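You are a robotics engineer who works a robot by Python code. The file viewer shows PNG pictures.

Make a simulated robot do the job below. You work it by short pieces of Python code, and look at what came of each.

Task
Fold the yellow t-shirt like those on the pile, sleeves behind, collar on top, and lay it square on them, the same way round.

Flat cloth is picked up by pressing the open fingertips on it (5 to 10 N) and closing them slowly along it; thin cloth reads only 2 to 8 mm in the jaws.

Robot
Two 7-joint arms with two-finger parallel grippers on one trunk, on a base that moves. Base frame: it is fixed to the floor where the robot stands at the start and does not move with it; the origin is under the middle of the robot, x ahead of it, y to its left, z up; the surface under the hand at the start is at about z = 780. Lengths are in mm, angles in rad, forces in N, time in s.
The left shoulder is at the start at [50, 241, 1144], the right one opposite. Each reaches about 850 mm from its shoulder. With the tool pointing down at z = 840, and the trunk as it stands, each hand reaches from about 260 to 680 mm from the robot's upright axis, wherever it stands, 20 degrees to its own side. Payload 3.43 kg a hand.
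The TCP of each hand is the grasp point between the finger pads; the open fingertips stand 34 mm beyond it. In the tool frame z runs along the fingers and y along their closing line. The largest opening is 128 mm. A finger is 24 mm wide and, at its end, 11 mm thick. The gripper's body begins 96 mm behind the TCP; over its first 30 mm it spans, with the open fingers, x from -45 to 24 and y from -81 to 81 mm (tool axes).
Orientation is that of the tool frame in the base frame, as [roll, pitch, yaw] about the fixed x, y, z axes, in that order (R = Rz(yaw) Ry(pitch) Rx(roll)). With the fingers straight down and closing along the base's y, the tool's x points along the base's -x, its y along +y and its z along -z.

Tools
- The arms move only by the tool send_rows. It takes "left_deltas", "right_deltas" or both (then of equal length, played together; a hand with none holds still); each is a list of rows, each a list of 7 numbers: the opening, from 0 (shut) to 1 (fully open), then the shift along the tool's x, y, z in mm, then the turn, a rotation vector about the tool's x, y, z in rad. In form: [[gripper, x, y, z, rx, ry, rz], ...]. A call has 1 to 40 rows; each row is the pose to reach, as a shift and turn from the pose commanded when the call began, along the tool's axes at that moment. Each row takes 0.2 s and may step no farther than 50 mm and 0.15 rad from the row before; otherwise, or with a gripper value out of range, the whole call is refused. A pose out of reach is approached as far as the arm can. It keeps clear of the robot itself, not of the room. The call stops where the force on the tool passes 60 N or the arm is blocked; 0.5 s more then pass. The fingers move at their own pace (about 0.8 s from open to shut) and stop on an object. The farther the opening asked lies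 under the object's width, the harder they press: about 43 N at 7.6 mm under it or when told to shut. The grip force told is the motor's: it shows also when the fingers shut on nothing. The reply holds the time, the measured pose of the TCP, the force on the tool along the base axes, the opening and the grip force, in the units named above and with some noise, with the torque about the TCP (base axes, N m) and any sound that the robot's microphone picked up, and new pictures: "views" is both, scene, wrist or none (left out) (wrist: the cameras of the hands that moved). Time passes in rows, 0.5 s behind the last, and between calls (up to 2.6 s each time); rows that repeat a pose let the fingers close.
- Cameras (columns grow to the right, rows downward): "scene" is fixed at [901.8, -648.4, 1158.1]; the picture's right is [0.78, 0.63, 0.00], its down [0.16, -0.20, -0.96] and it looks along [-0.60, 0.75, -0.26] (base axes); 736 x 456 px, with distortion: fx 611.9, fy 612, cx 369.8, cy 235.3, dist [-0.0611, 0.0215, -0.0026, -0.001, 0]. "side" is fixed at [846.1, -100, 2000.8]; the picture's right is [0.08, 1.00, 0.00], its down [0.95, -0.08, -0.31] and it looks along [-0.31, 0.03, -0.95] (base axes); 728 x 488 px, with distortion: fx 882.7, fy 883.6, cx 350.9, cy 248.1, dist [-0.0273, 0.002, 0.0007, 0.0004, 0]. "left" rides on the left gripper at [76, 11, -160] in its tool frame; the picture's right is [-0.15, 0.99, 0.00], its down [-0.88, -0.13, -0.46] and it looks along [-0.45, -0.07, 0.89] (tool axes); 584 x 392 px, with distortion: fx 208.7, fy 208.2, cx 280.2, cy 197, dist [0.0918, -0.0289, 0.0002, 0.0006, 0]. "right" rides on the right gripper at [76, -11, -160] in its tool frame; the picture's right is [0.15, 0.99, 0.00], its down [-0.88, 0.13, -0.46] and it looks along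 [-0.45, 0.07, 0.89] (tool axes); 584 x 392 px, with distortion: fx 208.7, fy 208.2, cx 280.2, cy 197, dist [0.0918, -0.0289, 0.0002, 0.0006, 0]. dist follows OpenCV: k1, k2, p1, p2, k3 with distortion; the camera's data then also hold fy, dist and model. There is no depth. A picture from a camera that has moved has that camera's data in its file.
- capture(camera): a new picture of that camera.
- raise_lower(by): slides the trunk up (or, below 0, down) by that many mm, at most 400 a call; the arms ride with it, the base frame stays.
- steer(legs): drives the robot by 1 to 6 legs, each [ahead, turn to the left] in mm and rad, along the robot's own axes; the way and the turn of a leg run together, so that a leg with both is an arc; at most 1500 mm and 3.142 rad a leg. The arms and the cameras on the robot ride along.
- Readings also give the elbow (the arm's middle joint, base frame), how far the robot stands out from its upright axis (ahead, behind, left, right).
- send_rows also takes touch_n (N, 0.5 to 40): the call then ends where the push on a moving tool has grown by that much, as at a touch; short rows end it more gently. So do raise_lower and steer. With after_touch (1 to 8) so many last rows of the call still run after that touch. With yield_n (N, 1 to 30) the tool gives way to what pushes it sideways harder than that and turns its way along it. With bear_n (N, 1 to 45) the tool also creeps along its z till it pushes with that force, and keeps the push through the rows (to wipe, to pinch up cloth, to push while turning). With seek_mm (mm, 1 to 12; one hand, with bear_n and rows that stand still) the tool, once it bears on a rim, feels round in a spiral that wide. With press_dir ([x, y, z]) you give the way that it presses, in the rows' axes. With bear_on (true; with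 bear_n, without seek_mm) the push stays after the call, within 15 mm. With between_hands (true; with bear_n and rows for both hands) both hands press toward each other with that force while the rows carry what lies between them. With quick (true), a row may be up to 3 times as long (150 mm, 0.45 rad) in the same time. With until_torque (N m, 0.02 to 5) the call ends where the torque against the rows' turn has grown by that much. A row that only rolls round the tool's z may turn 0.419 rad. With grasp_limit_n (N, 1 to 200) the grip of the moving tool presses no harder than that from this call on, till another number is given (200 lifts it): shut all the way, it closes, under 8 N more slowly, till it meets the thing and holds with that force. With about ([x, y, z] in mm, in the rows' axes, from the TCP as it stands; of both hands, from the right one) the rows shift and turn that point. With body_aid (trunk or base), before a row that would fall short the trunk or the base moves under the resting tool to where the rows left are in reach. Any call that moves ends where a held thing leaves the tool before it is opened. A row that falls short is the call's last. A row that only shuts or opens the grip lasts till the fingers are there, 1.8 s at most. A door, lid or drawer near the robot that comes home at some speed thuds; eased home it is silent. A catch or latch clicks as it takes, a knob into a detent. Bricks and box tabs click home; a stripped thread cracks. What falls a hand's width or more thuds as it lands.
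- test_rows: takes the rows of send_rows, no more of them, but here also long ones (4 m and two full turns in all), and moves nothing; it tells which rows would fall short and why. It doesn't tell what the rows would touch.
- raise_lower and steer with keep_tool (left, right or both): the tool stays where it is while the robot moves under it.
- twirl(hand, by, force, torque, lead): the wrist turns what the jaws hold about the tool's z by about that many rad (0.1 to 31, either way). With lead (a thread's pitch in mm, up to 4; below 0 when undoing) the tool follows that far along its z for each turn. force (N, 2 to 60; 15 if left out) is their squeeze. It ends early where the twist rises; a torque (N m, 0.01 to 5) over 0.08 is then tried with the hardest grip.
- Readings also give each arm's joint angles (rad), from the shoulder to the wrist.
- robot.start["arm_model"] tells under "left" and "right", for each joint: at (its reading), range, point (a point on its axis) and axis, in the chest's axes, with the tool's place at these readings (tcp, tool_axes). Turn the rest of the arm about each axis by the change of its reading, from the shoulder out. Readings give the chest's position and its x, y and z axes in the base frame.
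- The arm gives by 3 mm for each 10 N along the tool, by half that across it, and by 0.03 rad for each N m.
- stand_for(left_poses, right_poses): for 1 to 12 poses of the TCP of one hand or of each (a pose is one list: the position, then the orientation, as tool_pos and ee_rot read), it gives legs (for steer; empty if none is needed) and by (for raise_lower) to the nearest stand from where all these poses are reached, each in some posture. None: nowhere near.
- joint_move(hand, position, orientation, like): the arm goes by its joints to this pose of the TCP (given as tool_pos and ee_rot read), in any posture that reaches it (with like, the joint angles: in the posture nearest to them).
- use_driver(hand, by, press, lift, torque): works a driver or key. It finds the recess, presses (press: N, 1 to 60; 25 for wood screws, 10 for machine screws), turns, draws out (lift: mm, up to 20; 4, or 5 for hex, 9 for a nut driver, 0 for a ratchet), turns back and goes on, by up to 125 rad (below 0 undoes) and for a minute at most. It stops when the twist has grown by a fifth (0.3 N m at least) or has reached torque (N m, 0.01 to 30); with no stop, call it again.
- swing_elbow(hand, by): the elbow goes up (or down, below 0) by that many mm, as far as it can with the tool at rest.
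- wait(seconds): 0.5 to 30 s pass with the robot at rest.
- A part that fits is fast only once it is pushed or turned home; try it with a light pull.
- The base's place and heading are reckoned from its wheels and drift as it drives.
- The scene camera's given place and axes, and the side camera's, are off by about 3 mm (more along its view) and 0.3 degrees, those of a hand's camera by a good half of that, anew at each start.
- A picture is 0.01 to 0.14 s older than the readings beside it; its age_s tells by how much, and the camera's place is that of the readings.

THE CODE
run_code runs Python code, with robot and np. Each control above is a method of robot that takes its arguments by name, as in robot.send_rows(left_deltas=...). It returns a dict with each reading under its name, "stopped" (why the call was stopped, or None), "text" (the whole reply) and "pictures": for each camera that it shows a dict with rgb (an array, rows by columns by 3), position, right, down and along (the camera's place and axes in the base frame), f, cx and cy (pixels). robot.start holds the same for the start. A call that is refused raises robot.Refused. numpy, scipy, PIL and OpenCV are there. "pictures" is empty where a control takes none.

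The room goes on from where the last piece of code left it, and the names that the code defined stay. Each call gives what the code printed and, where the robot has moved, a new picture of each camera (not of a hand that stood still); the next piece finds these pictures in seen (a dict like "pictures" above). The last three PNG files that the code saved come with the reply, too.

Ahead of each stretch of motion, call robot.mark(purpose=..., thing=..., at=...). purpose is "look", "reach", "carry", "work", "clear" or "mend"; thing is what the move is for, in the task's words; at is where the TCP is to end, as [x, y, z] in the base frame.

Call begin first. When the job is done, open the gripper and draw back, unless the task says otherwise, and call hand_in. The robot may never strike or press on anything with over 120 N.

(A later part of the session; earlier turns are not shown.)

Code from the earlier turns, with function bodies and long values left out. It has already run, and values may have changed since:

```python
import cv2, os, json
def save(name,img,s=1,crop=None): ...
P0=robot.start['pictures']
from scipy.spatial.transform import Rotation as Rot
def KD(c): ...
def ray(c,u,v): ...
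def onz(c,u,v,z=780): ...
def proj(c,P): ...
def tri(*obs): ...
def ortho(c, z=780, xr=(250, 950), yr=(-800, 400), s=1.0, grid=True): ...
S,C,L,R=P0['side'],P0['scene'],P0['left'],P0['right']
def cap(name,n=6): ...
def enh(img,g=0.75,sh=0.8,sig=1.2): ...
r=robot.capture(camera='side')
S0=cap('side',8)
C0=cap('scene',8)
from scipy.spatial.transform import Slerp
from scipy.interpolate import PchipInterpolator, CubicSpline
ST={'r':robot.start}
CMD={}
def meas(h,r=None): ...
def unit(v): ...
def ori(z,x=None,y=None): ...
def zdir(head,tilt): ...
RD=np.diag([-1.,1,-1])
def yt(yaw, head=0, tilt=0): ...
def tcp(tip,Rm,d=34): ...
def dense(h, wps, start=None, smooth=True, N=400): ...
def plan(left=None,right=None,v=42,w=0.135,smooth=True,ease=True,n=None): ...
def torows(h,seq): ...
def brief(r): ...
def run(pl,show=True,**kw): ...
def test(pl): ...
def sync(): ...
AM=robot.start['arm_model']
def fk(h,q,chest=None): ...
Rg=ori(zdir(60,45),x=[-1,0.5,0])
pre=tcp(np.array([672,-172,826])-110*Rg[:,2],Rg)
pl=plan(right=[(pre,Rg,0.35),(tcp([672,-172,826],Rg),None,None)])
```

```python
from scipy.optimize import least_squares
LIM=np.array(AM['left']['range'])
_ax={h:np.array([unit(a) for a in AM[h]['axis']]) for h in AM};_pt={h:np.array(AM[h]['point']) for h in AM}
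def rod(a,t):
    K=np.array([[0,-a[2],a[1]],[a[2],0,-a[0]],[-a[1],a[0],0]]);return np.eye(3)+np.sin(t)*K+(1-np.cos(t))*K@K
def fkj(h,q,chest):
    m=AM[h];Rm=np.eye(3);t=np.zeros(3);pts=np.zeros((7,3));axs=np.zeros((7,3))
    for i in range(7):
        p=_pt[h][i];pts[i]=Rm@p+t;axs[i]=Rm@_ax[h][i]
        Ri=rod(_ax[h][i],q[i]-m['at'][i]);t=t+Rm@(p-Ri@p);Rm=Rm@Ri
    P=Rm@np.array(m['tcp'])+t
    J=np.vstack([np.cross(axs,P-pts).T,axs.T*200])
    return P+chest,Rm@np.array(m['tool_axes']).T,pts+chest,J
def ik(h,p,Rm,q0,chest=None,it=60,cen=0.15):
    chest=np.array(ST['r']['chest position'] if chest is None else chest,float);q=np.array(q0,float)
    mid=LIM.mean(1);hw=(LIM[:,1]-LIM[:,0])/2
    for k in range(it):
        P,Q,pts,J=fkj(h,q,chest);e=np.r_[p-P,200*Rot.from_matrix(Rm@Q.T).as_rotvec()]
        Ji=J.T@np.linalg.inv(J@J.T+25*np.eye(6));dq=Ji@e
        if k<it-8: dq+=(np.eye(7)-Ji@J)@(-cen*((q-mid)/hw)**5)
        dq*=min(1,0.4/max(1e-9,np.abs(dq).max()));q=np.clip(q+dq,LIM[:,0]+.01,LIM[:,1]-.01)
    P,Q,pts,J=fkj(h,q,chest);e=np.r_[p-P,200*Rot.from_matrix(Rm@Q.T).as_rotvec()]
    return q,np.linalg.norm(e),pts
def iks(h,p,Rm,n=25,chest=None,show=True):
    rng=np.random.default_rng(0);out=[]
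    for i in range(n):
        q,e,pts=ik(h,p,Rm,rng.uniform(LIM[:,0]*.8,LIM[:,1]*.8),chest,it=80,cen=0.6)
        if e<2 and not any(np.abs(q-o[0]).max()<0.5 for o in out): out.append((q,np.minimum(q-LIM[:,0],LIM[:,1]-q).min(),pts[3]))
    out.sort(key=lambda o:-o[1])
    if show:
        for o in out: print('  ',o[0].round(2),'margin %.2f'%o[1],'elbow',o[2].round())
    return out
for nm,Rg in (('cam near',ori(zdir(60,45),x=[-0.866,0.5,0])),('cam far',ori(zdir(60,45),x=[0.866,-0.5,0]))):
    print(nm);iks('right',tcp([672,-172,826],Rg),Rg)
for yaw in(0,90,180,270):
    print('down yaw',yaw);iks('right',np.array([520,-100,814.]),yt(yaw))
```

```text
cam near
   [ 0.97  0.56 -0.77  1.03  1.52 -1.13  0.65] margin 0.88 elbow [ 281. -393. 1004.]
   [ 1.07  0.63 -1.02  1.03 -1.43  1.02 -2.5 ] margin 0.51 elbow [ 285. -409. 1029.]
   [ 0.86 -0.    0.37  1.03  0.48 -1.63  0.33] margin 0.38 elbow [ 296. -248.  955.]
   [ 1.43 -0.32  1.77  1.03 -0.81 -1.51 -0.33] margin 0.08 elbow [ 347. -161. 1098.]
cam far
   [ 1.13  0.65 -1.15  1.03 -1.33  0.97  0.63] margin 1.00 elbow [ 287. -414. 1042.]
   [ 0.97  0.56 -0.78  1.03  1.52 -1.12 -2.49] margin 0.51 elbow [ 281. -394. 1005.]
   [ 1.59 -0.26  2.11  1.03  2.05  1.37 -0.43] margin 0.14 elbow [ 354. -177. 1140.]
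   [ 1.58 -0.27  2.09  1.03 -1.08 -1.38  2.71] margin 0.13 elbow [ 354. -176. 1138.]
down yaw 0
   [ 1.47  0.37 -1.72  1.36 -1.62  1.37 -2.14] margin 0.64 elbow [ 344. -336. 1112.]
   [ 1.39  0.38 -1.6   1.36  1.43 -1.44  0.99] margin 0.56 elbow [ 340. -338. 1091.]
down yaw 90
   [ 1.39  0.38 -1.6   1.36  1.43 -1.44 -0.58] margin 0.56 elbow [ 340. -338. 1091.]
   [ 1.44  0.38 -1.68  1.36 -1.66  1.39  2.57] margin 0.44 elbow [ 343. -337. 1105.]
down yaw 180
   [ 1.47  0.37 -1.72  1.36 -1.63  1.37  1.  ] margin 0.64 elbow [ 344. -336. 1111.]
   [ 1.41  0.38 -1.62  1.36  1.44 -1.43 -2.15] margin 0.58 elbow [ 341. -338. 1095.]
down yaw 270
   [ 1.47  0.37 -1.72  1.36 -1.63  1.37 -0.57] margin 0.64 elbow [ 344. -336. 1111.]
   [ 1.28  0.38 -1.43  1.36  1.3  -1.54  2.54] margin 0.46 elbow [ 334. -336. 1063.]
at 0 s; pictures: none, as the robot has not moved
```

```python
def mark(p,t,at): robot.mark(purpose=p,thing=t,at=[float(a) for a in at])
def jmove(h,p,Rm,like):
    r=robot.joint_move(hand=h,position=[float(a) for a in p],orientation=[float(a) for a in Rot.from_matrix(Rm).as_euler('xyz')],like=[float(a) for a in like])
    ST['r']=r;pm,Rmm=meas(h,r);CMD[h][0]=pm;CMD[h][1]=Rmm;print(brief(r));return r
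Rg=ori(zdir(65,45),x=[-0.906,0.423,0])
tipg=np.array([670,-170,824.])
pre=tcp(tipg-115*Rg[:,2],Rg)
q,e,pts=ik('right',pre,Rg,[1.07,0.63,-1.02,1.03,-1.43,1.02,-2.5]);print(q.round(2),e,pre)
mark('reach','yellow t-shirt',tcp(tipg,Rg))
r=jmove('right',pre,Rg,q)
print(r['text'])
Rc=cap('right',6)
save('a.png',enh(Rc['rgb']),4,(130,60,450,270))
```

```text
[ 1.14  0.81 -0.93  1.13 -1.33  1.26 -2.57] 3.023634223590356e-13 [ 625.47340043 -265.48760093  929.3589104 ]
t=3.5 stopped=None
 left tcp [ 474.  119. 1134.] tip [ 474.  119. 1100.] F [-0.3, 1.5, 0.4] gap 128.0 gf 0.1 q [2.22, 0.414, -1.819, 1.382, -0.997, 1.71, -2.206]
 right tcp [ 626. -266.  930.] tip [ 636. -244.  906.] F [-1.3, 0.3, -0.1] gap 128.0 gf 0.1 q [1.134, 0.81, -0.92, 1.131, -1.34, 1.265, -2.562]
clock: 3.5
left_tool_pos: [474.3, 119.3, 1133.9]
left_ee_rot: [-3.136, 0.0, 3.142]
left_force: [-0.3, 1.5, 0.4]
left_ft_torque: [-0.33, -0.05, -0.02]
left_finger_gap: 128.0
left_gripper_force: 0.1
left_joint angles: [2.22, 0.414, -1.819, 1.382, -0.997, 1.71, -2.206]
left_elbow: [285.0, 348.0, 1316.0]
right_tool_pos: [625.5, -265.5, 929.8]
right_ee_rot: [2.36, -0.002, 2.702]
right_force: [-1.3, 0.3, -0.1]
right_ft_torque: [-0.08, -0.33, -0.08]
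right_finger_gap: 128.0
right_gripper_force: 0.1
right_joint angles: [1.134, 0.81, -0.92, 1.131, -1.34, 1.265, -2.562]
right_elbow: [259.0, -455.0, 1060.0]
trunk travel left (down, up): [-316.0, 85.0]
robot x, y, heading: [-1.2, 0.1, 0.005]
stands out: [670.0, 280.0, 420.0, 520.0]
chest position: [-0.0, 0.0, 1143.8]
chest axes: [[1.0, 0.0, 0.0], [0.0, 1.0, 0.0], [0.0, 0.0, 1.0]]
at 4 s; pictures: scene, right, side, a.png
```

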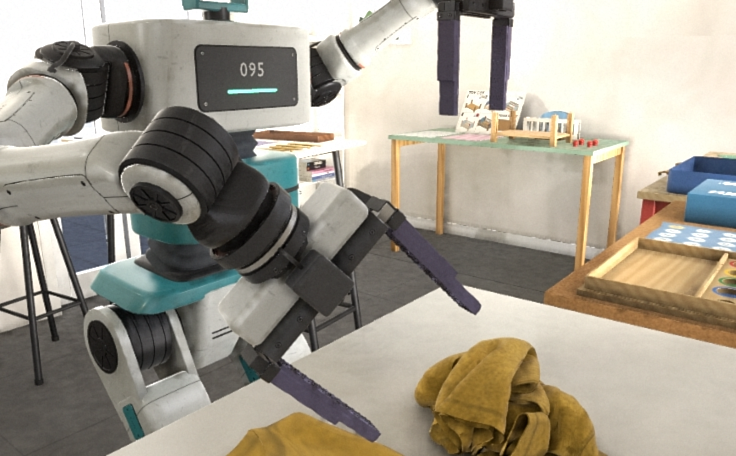

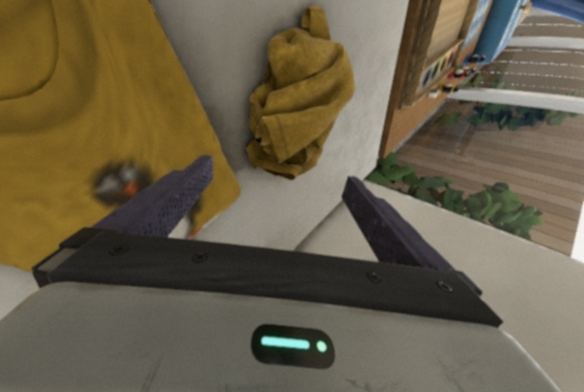

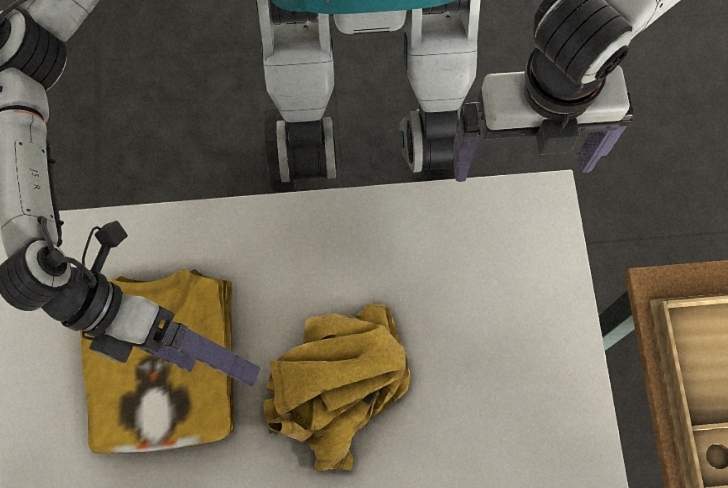

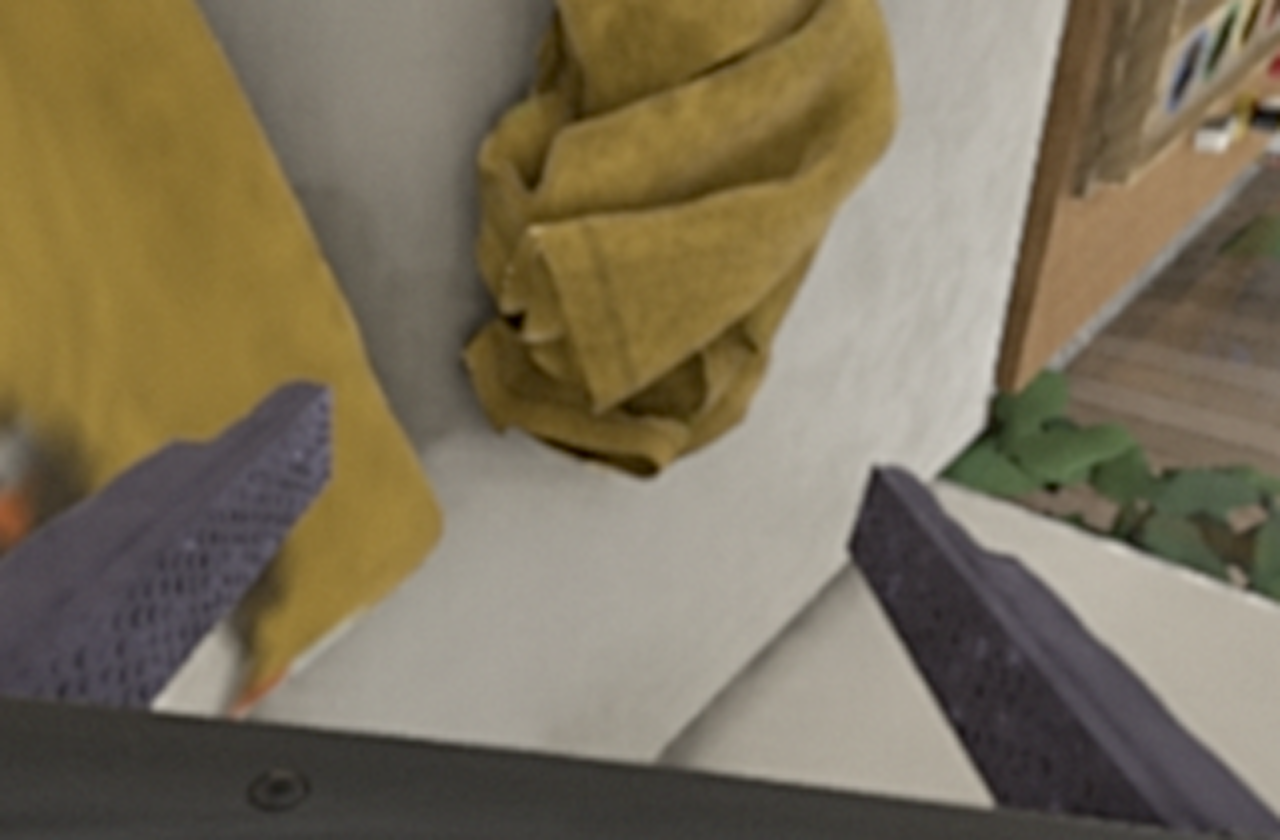

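```python
def zp(u,v,s,x0,y0): return x0+(u+.5)/s-.5,y0+(v+.5)/s-.5
print('corner',tri((S,*zp(215,838,7,250,295)),(C,*zp(693,770,7,405,325)),(Rc,*zp(597,412,4,130,60))))
print('other',tri((S,*zp(143,465,7,250,295)),(C,*zp(208,600,7,405,325)),(Rc,*zp(533,228,4,130,60))))
print('under',tri((C,*zp(618,790,7,405,325)),(Rc,*zp(560,378,4,130,60))))
Rg=ori(zdir(65,52),x=[-0.906,0.423,0]);E=np.array([668,-182,826.])
tipg=E-6*Rg[:,1]+22*Rg[:,2]+15*Rg[:,1];print(tipg,Rg.round(2))
pl=plan(right=[(tcp(tipg-42*Rg[:,2],Rg),Rg,30/128)],v=22)
r=run(pl)
Rc=cap('right',6);Cc=cap('scene',4)
save('a.png',enh(Rc['rgb']),6,(190,90,390,240));save('b.png',enh(Cc['rgb']),6,(380,315,600,456))
```

```text
corner (array([ 686. , -180.7,  828.2]), [1.6, 1.0, 1.0])
other (array([ 613. , -189.6,  829.1]), [0.6, 2.5, 2.1])
under (array([ 675. , -182.7,  817.8]), [3.8, 3.8])
[ 677.67070902 -161.2673398   819.54754402] [[-0.91  0.26  0.33]
 [ 0.42  0.56  0.71]
 [ 0.    0.79 -0.62]]
t=4.9 stopped=None
 left tcp [ 474.  119. 1134.] tip [ 474.  119. 1100.] F [-0.9, 0.7, 1.0] gap 128.0 gf 0.2 q [2.22, 0.414, -1.819, 1.382, -0.997, 1.71, -2.206]
 right tcp [ 652. -215.  866.] tip [ 663. -190.  845.] F [-2.0, 1.3, 0.1] gap 30.4 gf 0.1 q [1.019, 0.648, -0.885, 0.96, -1.288, 1.115, -2.749]
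["right joints allow a turn about the tool's z of: [5.934, -0.175]"]
at 5 s; pictures: scene, right, side, a.png, b.png
```

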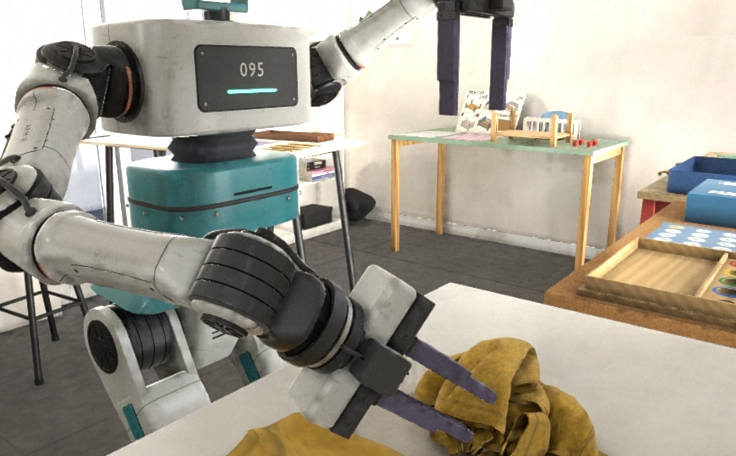

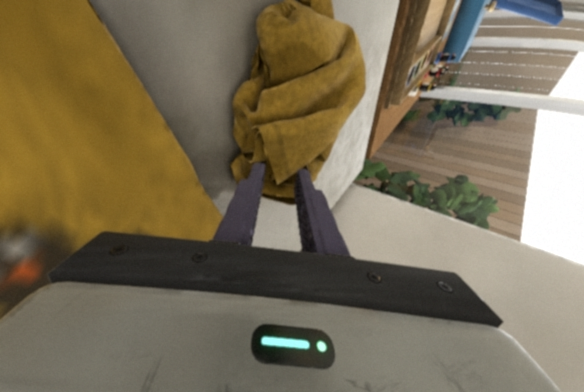

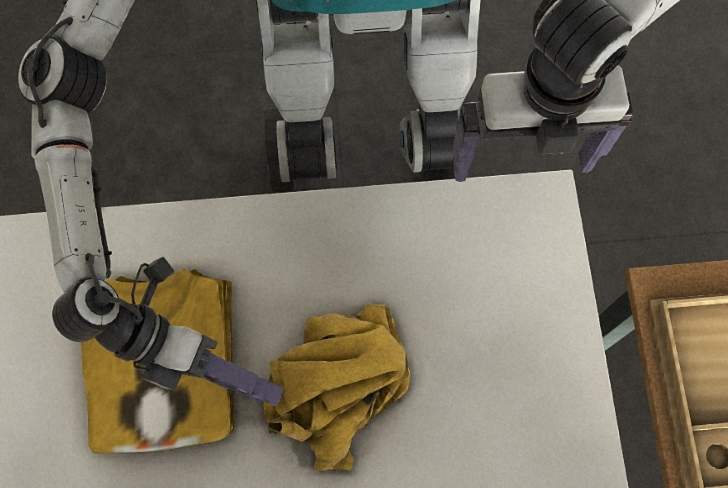

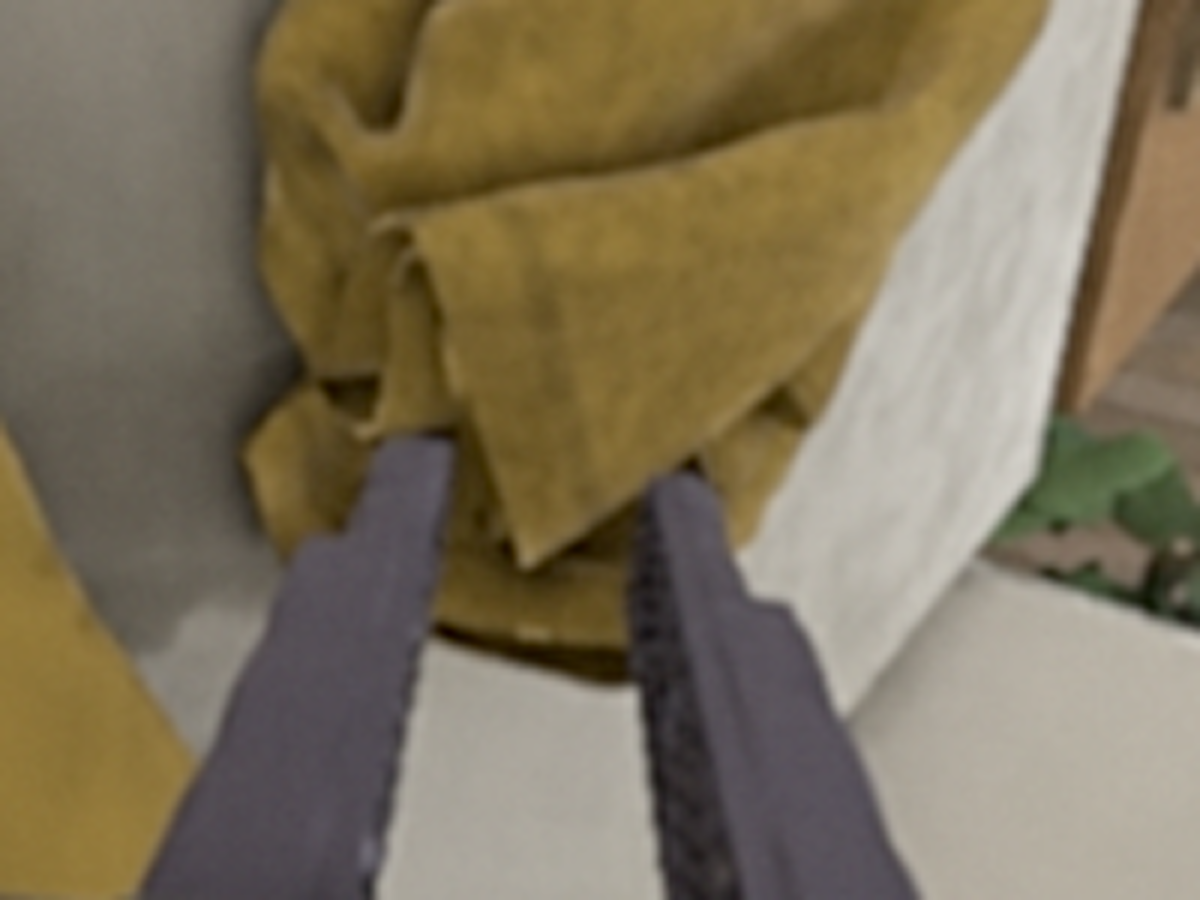

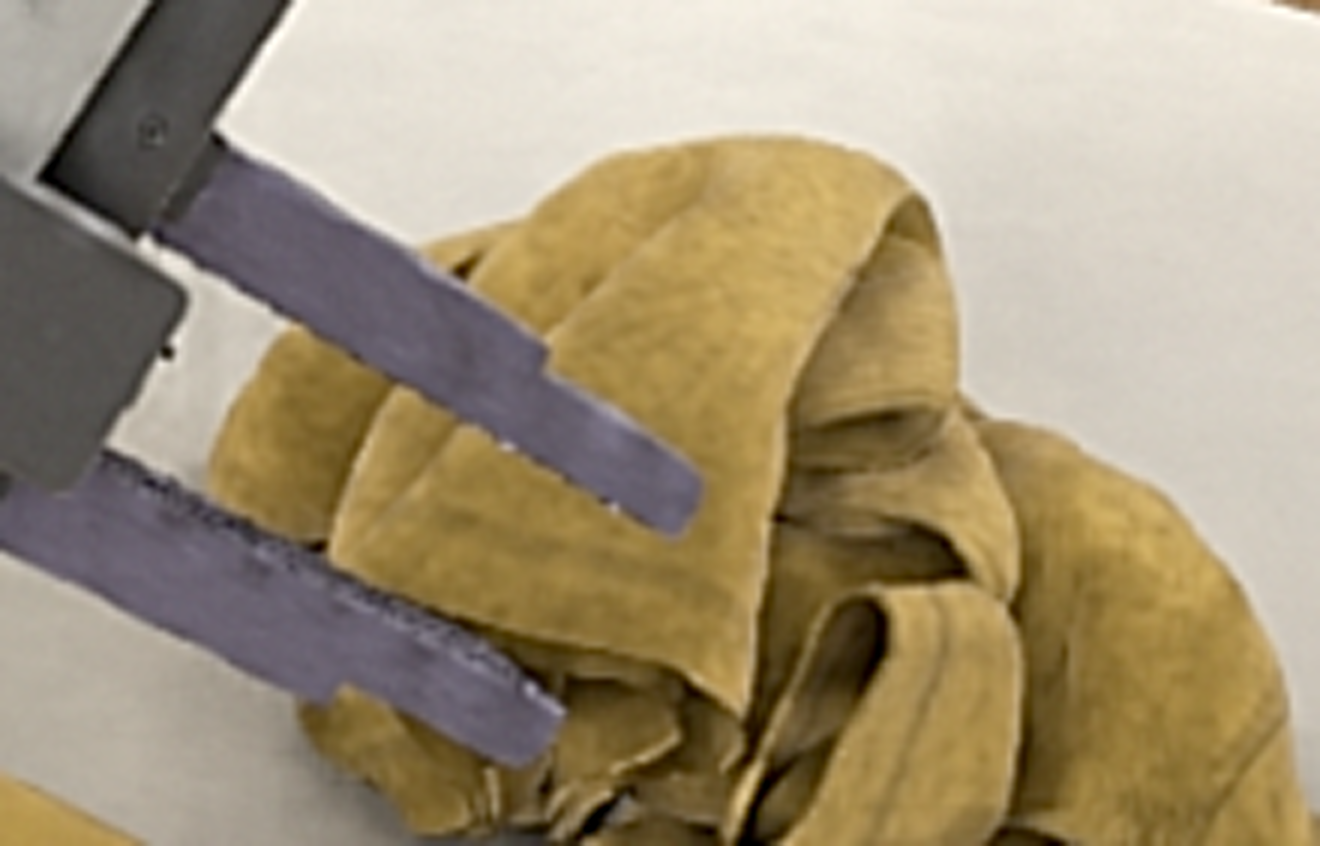

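```python
def hold(h,n,g=None):
    p,Rm,g0=CMD[h];return [(p,Rm,g0 if g is None else g)]*n
tipg2=tipg-4*Rg[:,0]
pl=plan(right=[(tcp(tipg2,Rg),Rg,30/128)],v=15)
p=pl['right'][-1][0]
pl['right']+=[(p,Rg,30/128),(p,Rg,0.1),(p,Rg,0),(p,Rg,0),(p,Rg,0)]
r=run(pl)
Rc=cap('right',3)
save('a.png',enh(Rc['rgb']),6,(190,90,390,240))
mark('work','yellow t-shirt',p+[-20,10,90])
r=run(plan(right=[(p+[-20,10,90],None,0)],v=30))
Cc=cap('scene',4);save('b.png',enh(Cc['rgb']),4,(340,230,640,456))
Rc=cap('right',3);save('c.png',enh(Rc['rgb']),5,(170,60,410,240))
```

```text
t=12.4 stopped=None
 left tcp [ 474.  119. 1134.] tip [ 474.  119. 1100.] F [-0.8, 1.2, 0.9] gap 128.0 gf 0.1 q [2.22, 0.414, -1.819, 1.382, -0.997, 1.71, -2.206]
 right tcp [ 670. -187.  841.] tip [ 681. -163.  820.] F [-1.0, 1.4, 0.1] gap 3.1 gf 9.0 q [1.037, 0.529, -0.902, 0.815, -1.306, 1.084, -2.808]
["right joints allow a turn about the tool's z of: [5.934, -0.175]"]
t=13.8 stopped=None
 left tcp [ 474.  119. 1134.] tip [ 474.  119. 1100.] F [-0.8, 1.1, 0.9] gap 128.0 gf 0.1 q [2.22, 0.414, -1.819, 1.382, -0.997, 1.71, -2.206]
 right tcp [ 650. -177.  930.] tip [ 661. -153.  909.] F [-1.2, 1.6, -0.4] gap 3.1 gf 8.9 q [1.107, 0.667, -0.918, 1.131, -1.347, 1.115, -2.517]
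["right joints allow a turn about the tool's z of: [6.283, -0.349]"]
at 14 s; pictures: scene, right, side, a.png, b.png, c.png
```

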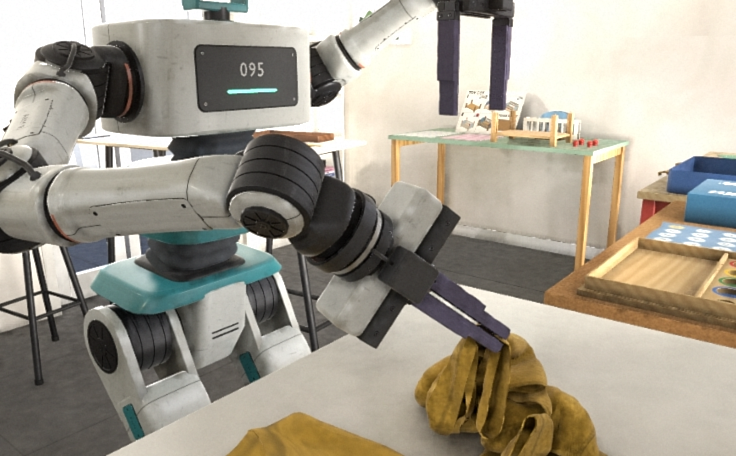

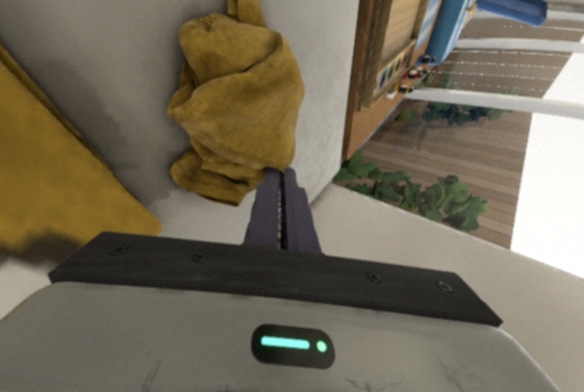

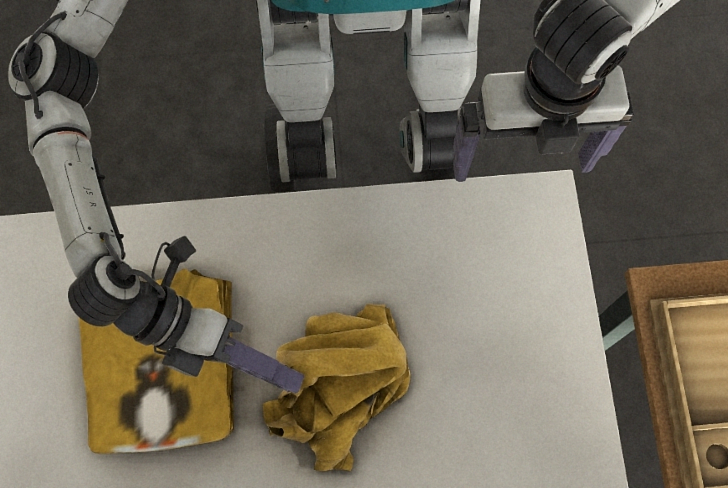

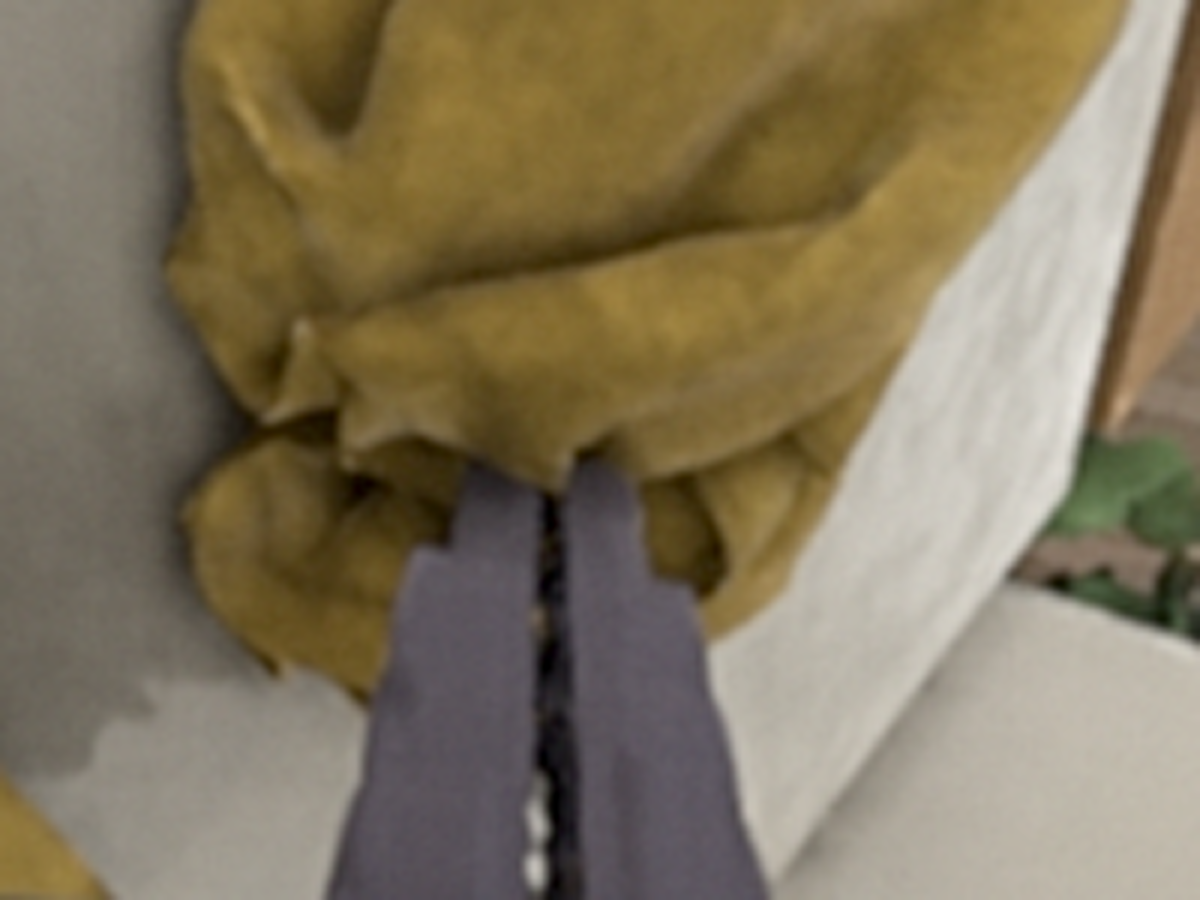

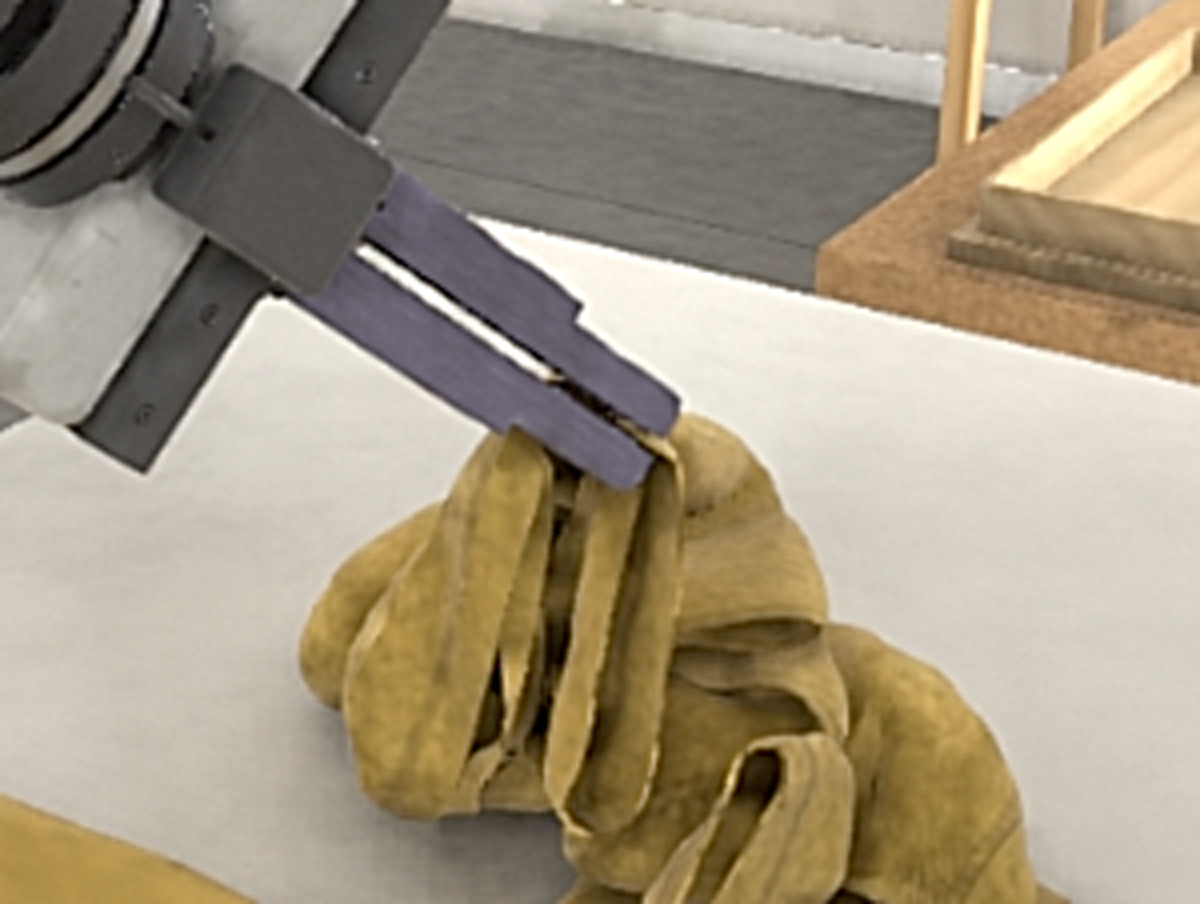

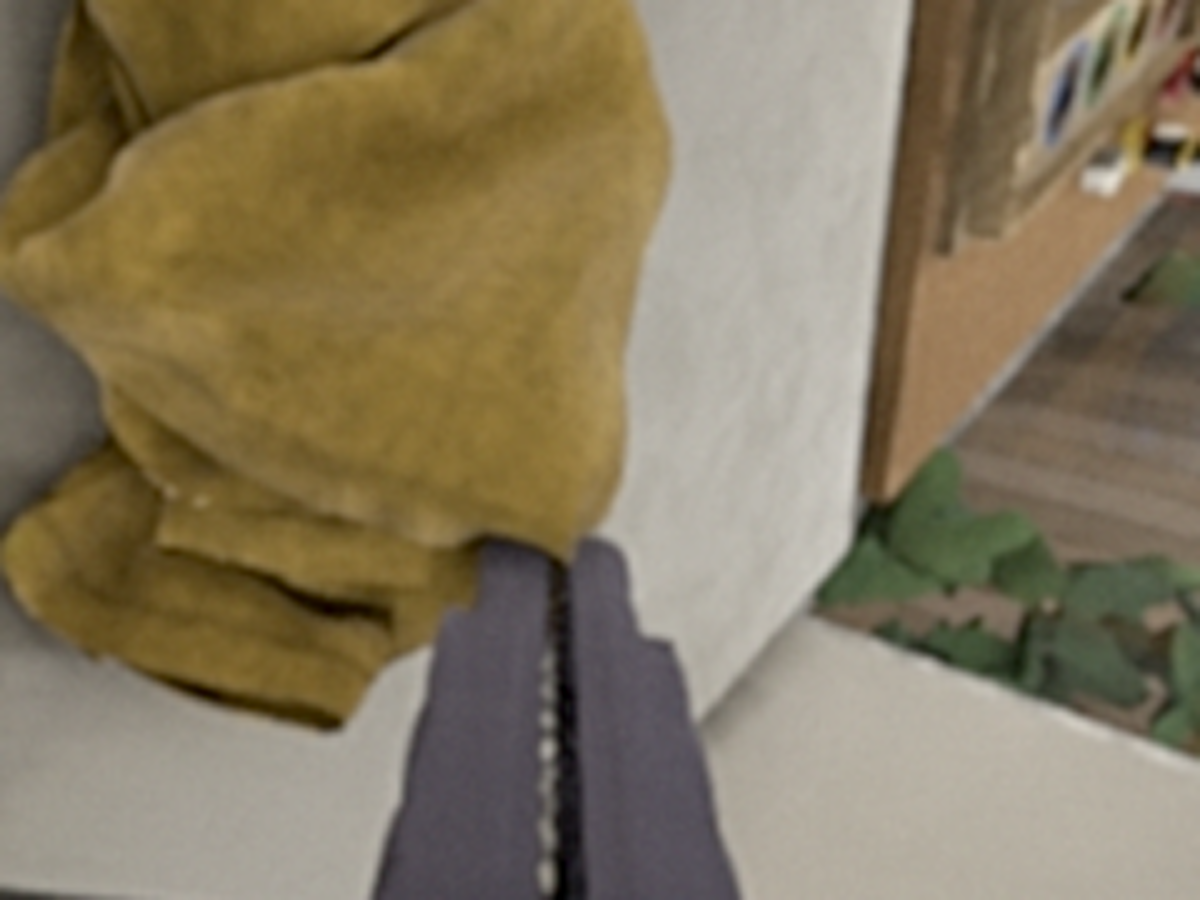

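```python
RR=ori(zdir(55,75),x=[-0.82,0.57,0])
RL1=yt(90+0,-40,35);RL=ori(zdir(-55,80),x=[0,0,1])
wR=[(tcp([600,-90,1130],Rg),ori(zdir(62,60),x=[-0.88,0.47,0]),0),(tcp([530,-40,1410],RR),RR,0)]
wL=[(np.array([440,215,1120.]),RL1,0.8),(tcp([430,190,1080],RL),RL,0.6)]
pl=plan(left=wL,right=wR);test(pl)
def track(h,seq,every=3):
    q=np.array(ST['r'][h+'_joint angles'])
    for i,(p,Rm,g) in enumerate(seq):
        q,e,pts=ik(h,p,Rm,q,it=14,cen=0.1)
        if i%every==0 or i==len(seq)-1: print(' ',h,i,q.round(2),round(e,1),'elb',pts[3].round(),'wr',pts[5].round())
track('left',pl['left']);track('right',pl['right'])
```

```text
22 rows: every row is in reach
  left 0 [ 2.21  0.45 -1.8   1.41 -1.    1.7  -2.15] 0.0 elb [ 283.  359. 1312.] wr [ 473.  133. 1370.]
  left 3 [ 2.2   0.67 -1.75  1.56 -1.01  1.61 -1.81] 0.0 elb [ 259.  418. 1291.] wr [ 453.  201. 1364.]
  left 6 [ 2.17  0.88 -1.69  1.73 -1.06  1.51 -1.47] 0.0 elb [ 227.  467. 1263.] wr [ 422.  256. 1352.]
  left 9 [ 2.13  1.06 -1.62  1.9  -1.15  1.41 -1.09] 0.0 elb [ 194.  502. 1233.] wr [ 383.  291. 1335.]
  left 12 [ 2.09  1.2  -1.55  2.08 -1.29  1.32 -0.65] 0.0 elb [ 165.  522. 1209.] wr [ 340.  302. 1315.]
  left 15 [ 1.9   1.42 -1.47  2.17 -1.18  1.05 -0.61] 0.0 elb [ 111.  545. 1167.] wr [ 322.  356. 1268.]
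  left 18 [ 1.7   1.64 -1.49  2.26 -0.93  0.68 -0.77] 0.0 elb [  48.  552. 1145.] wr [ 299.  395. 1196.]
  left 21 [ 1.62  1.76 -1.68  2.31 -0.39  0.42 -1.27] 0.0 elb [  13.  550. 1140.] wr [ 277.  408. 1127.]
  right 0 [ 1.11  0.67 -0.91  1.15 -1.35  1.11 -2.5 ] 0.0 elb [ 281. -422. 1042.] wr [ 570. -344. 1079.]
  right 3 [ 1.12  0.71 -0.9   1.27 -1.36  1.09 -2.38] 0.0 elb [ 278. -430. 1049.] wr [ 556. -333. 1108.]
  right 6 [ 1.17  0.74 -0.89  1.39 -1.37  1.09 -2.25] 0.0 elb [ 276. -439. 1063.] wr [ 538. -322. 1151.]
  right 9 [ 1.26  0.77 -0.89  1.49 -1.37  1.1  -2.09] 0.0 elb [ 277. -445. 1084.] wr [ 517. -309. 1204.]
  right 12 [ 1.38  0.77 -0.89  1.55 -1.36  1.13 -1.94] 0.0 elb [ 282. -445. 1112.] wr [ 495. -296. 1264.]
  right 15 [ 1.51  0.77 -0.88  1.62 -1.37  1.11 -1.76] 0.0 elb [ 283. -446. 1143.] wr [ 459. -284. 1325.]
  right 18 [ 1.71  0.73 -0.87  1.61 -1.39  1.12 -1.57] 0.0 elb [ 288. -436. 1191.] wr [ 417. -268. 1404.]
  right 21 [ 1.92  0.65 -0.88  1.51 -1.4   1.15 -1.44] 0.0 elb [ 287. -415. 1244.] wr [ 380. -254. 1480.]
at 14 s; pictures: scene, side
```

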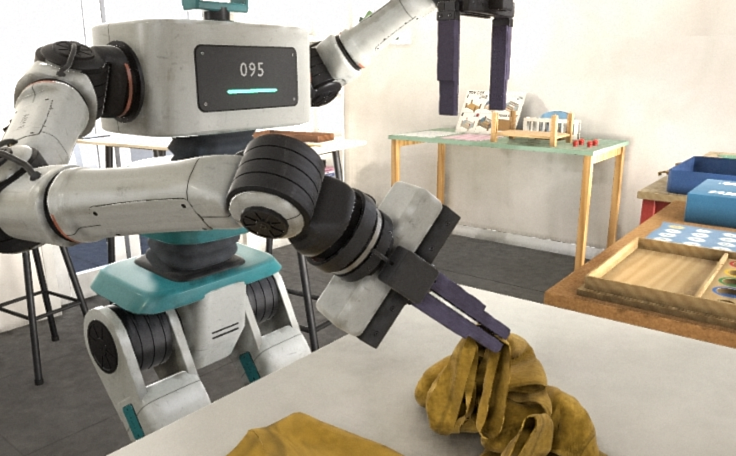

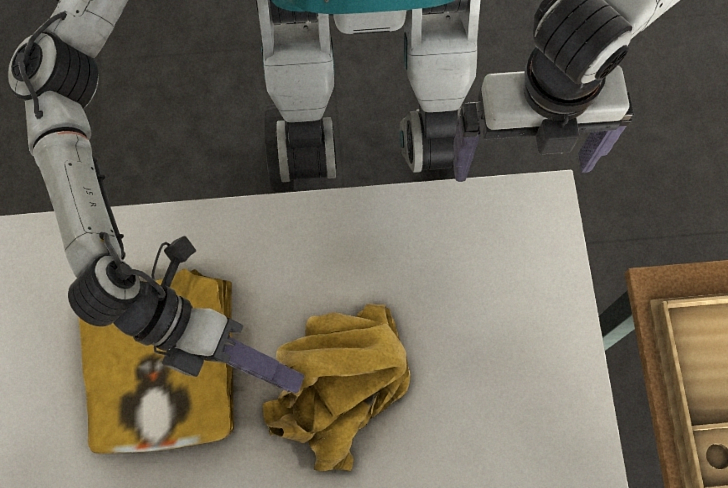

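```python
RL=ori(zdir(-70,80),x=[0,0,1]);RL1=yt(70,-50,35)
wL=[(np.array([470,205,1120.]),RL1,0.8),(tcp([480,190,1080],RL),RL,0.6)]
mark('work','yellow t-shirt',wR[-1][0])
r=run(plan(left=wL,right=wR,v=36,w=0.125))
robot.wait(seconds=1.0)
Cc=cap('scene',4);Lc=cap('left',4);Sc=cap('side',4)
save('a.png',enh(Cc['rgb']),3,(300,0,640,456));save('b.png',enh(Lc['rgb']),4,(150,0,430,260));save('c.png',enh(Sc['rgb']),4,(200,100,520,400))
```

```text
t=19.2 stopped=None
 left tcp [ 468.  221. 1086.] tip [ 480.  190. 1080.] F [0.3, 0.9, 2.8] gap 78.0 gf 0.0 q [1.815, 1.44, -1.895, 1.874, -0.155, 0.792, -1.522]
 right tcp [ 509.  -69. 1418.] tip [ 528.  -42. 1410.] F [-2.3, 1.3, -0.5] gap 3.1 gf 8.4 q [1.857, 0.616, -0.778, 1.532, -1.471, 1.21, -1.428]
["left joints allow a turn about the tool's z of: [1.396, -4.712]", "right joints allow a turn about the tool's z of: [4.538, -1.571]"]
at 25 s; pictures: scene, right, left, side, a.png, b.png, c.png
```

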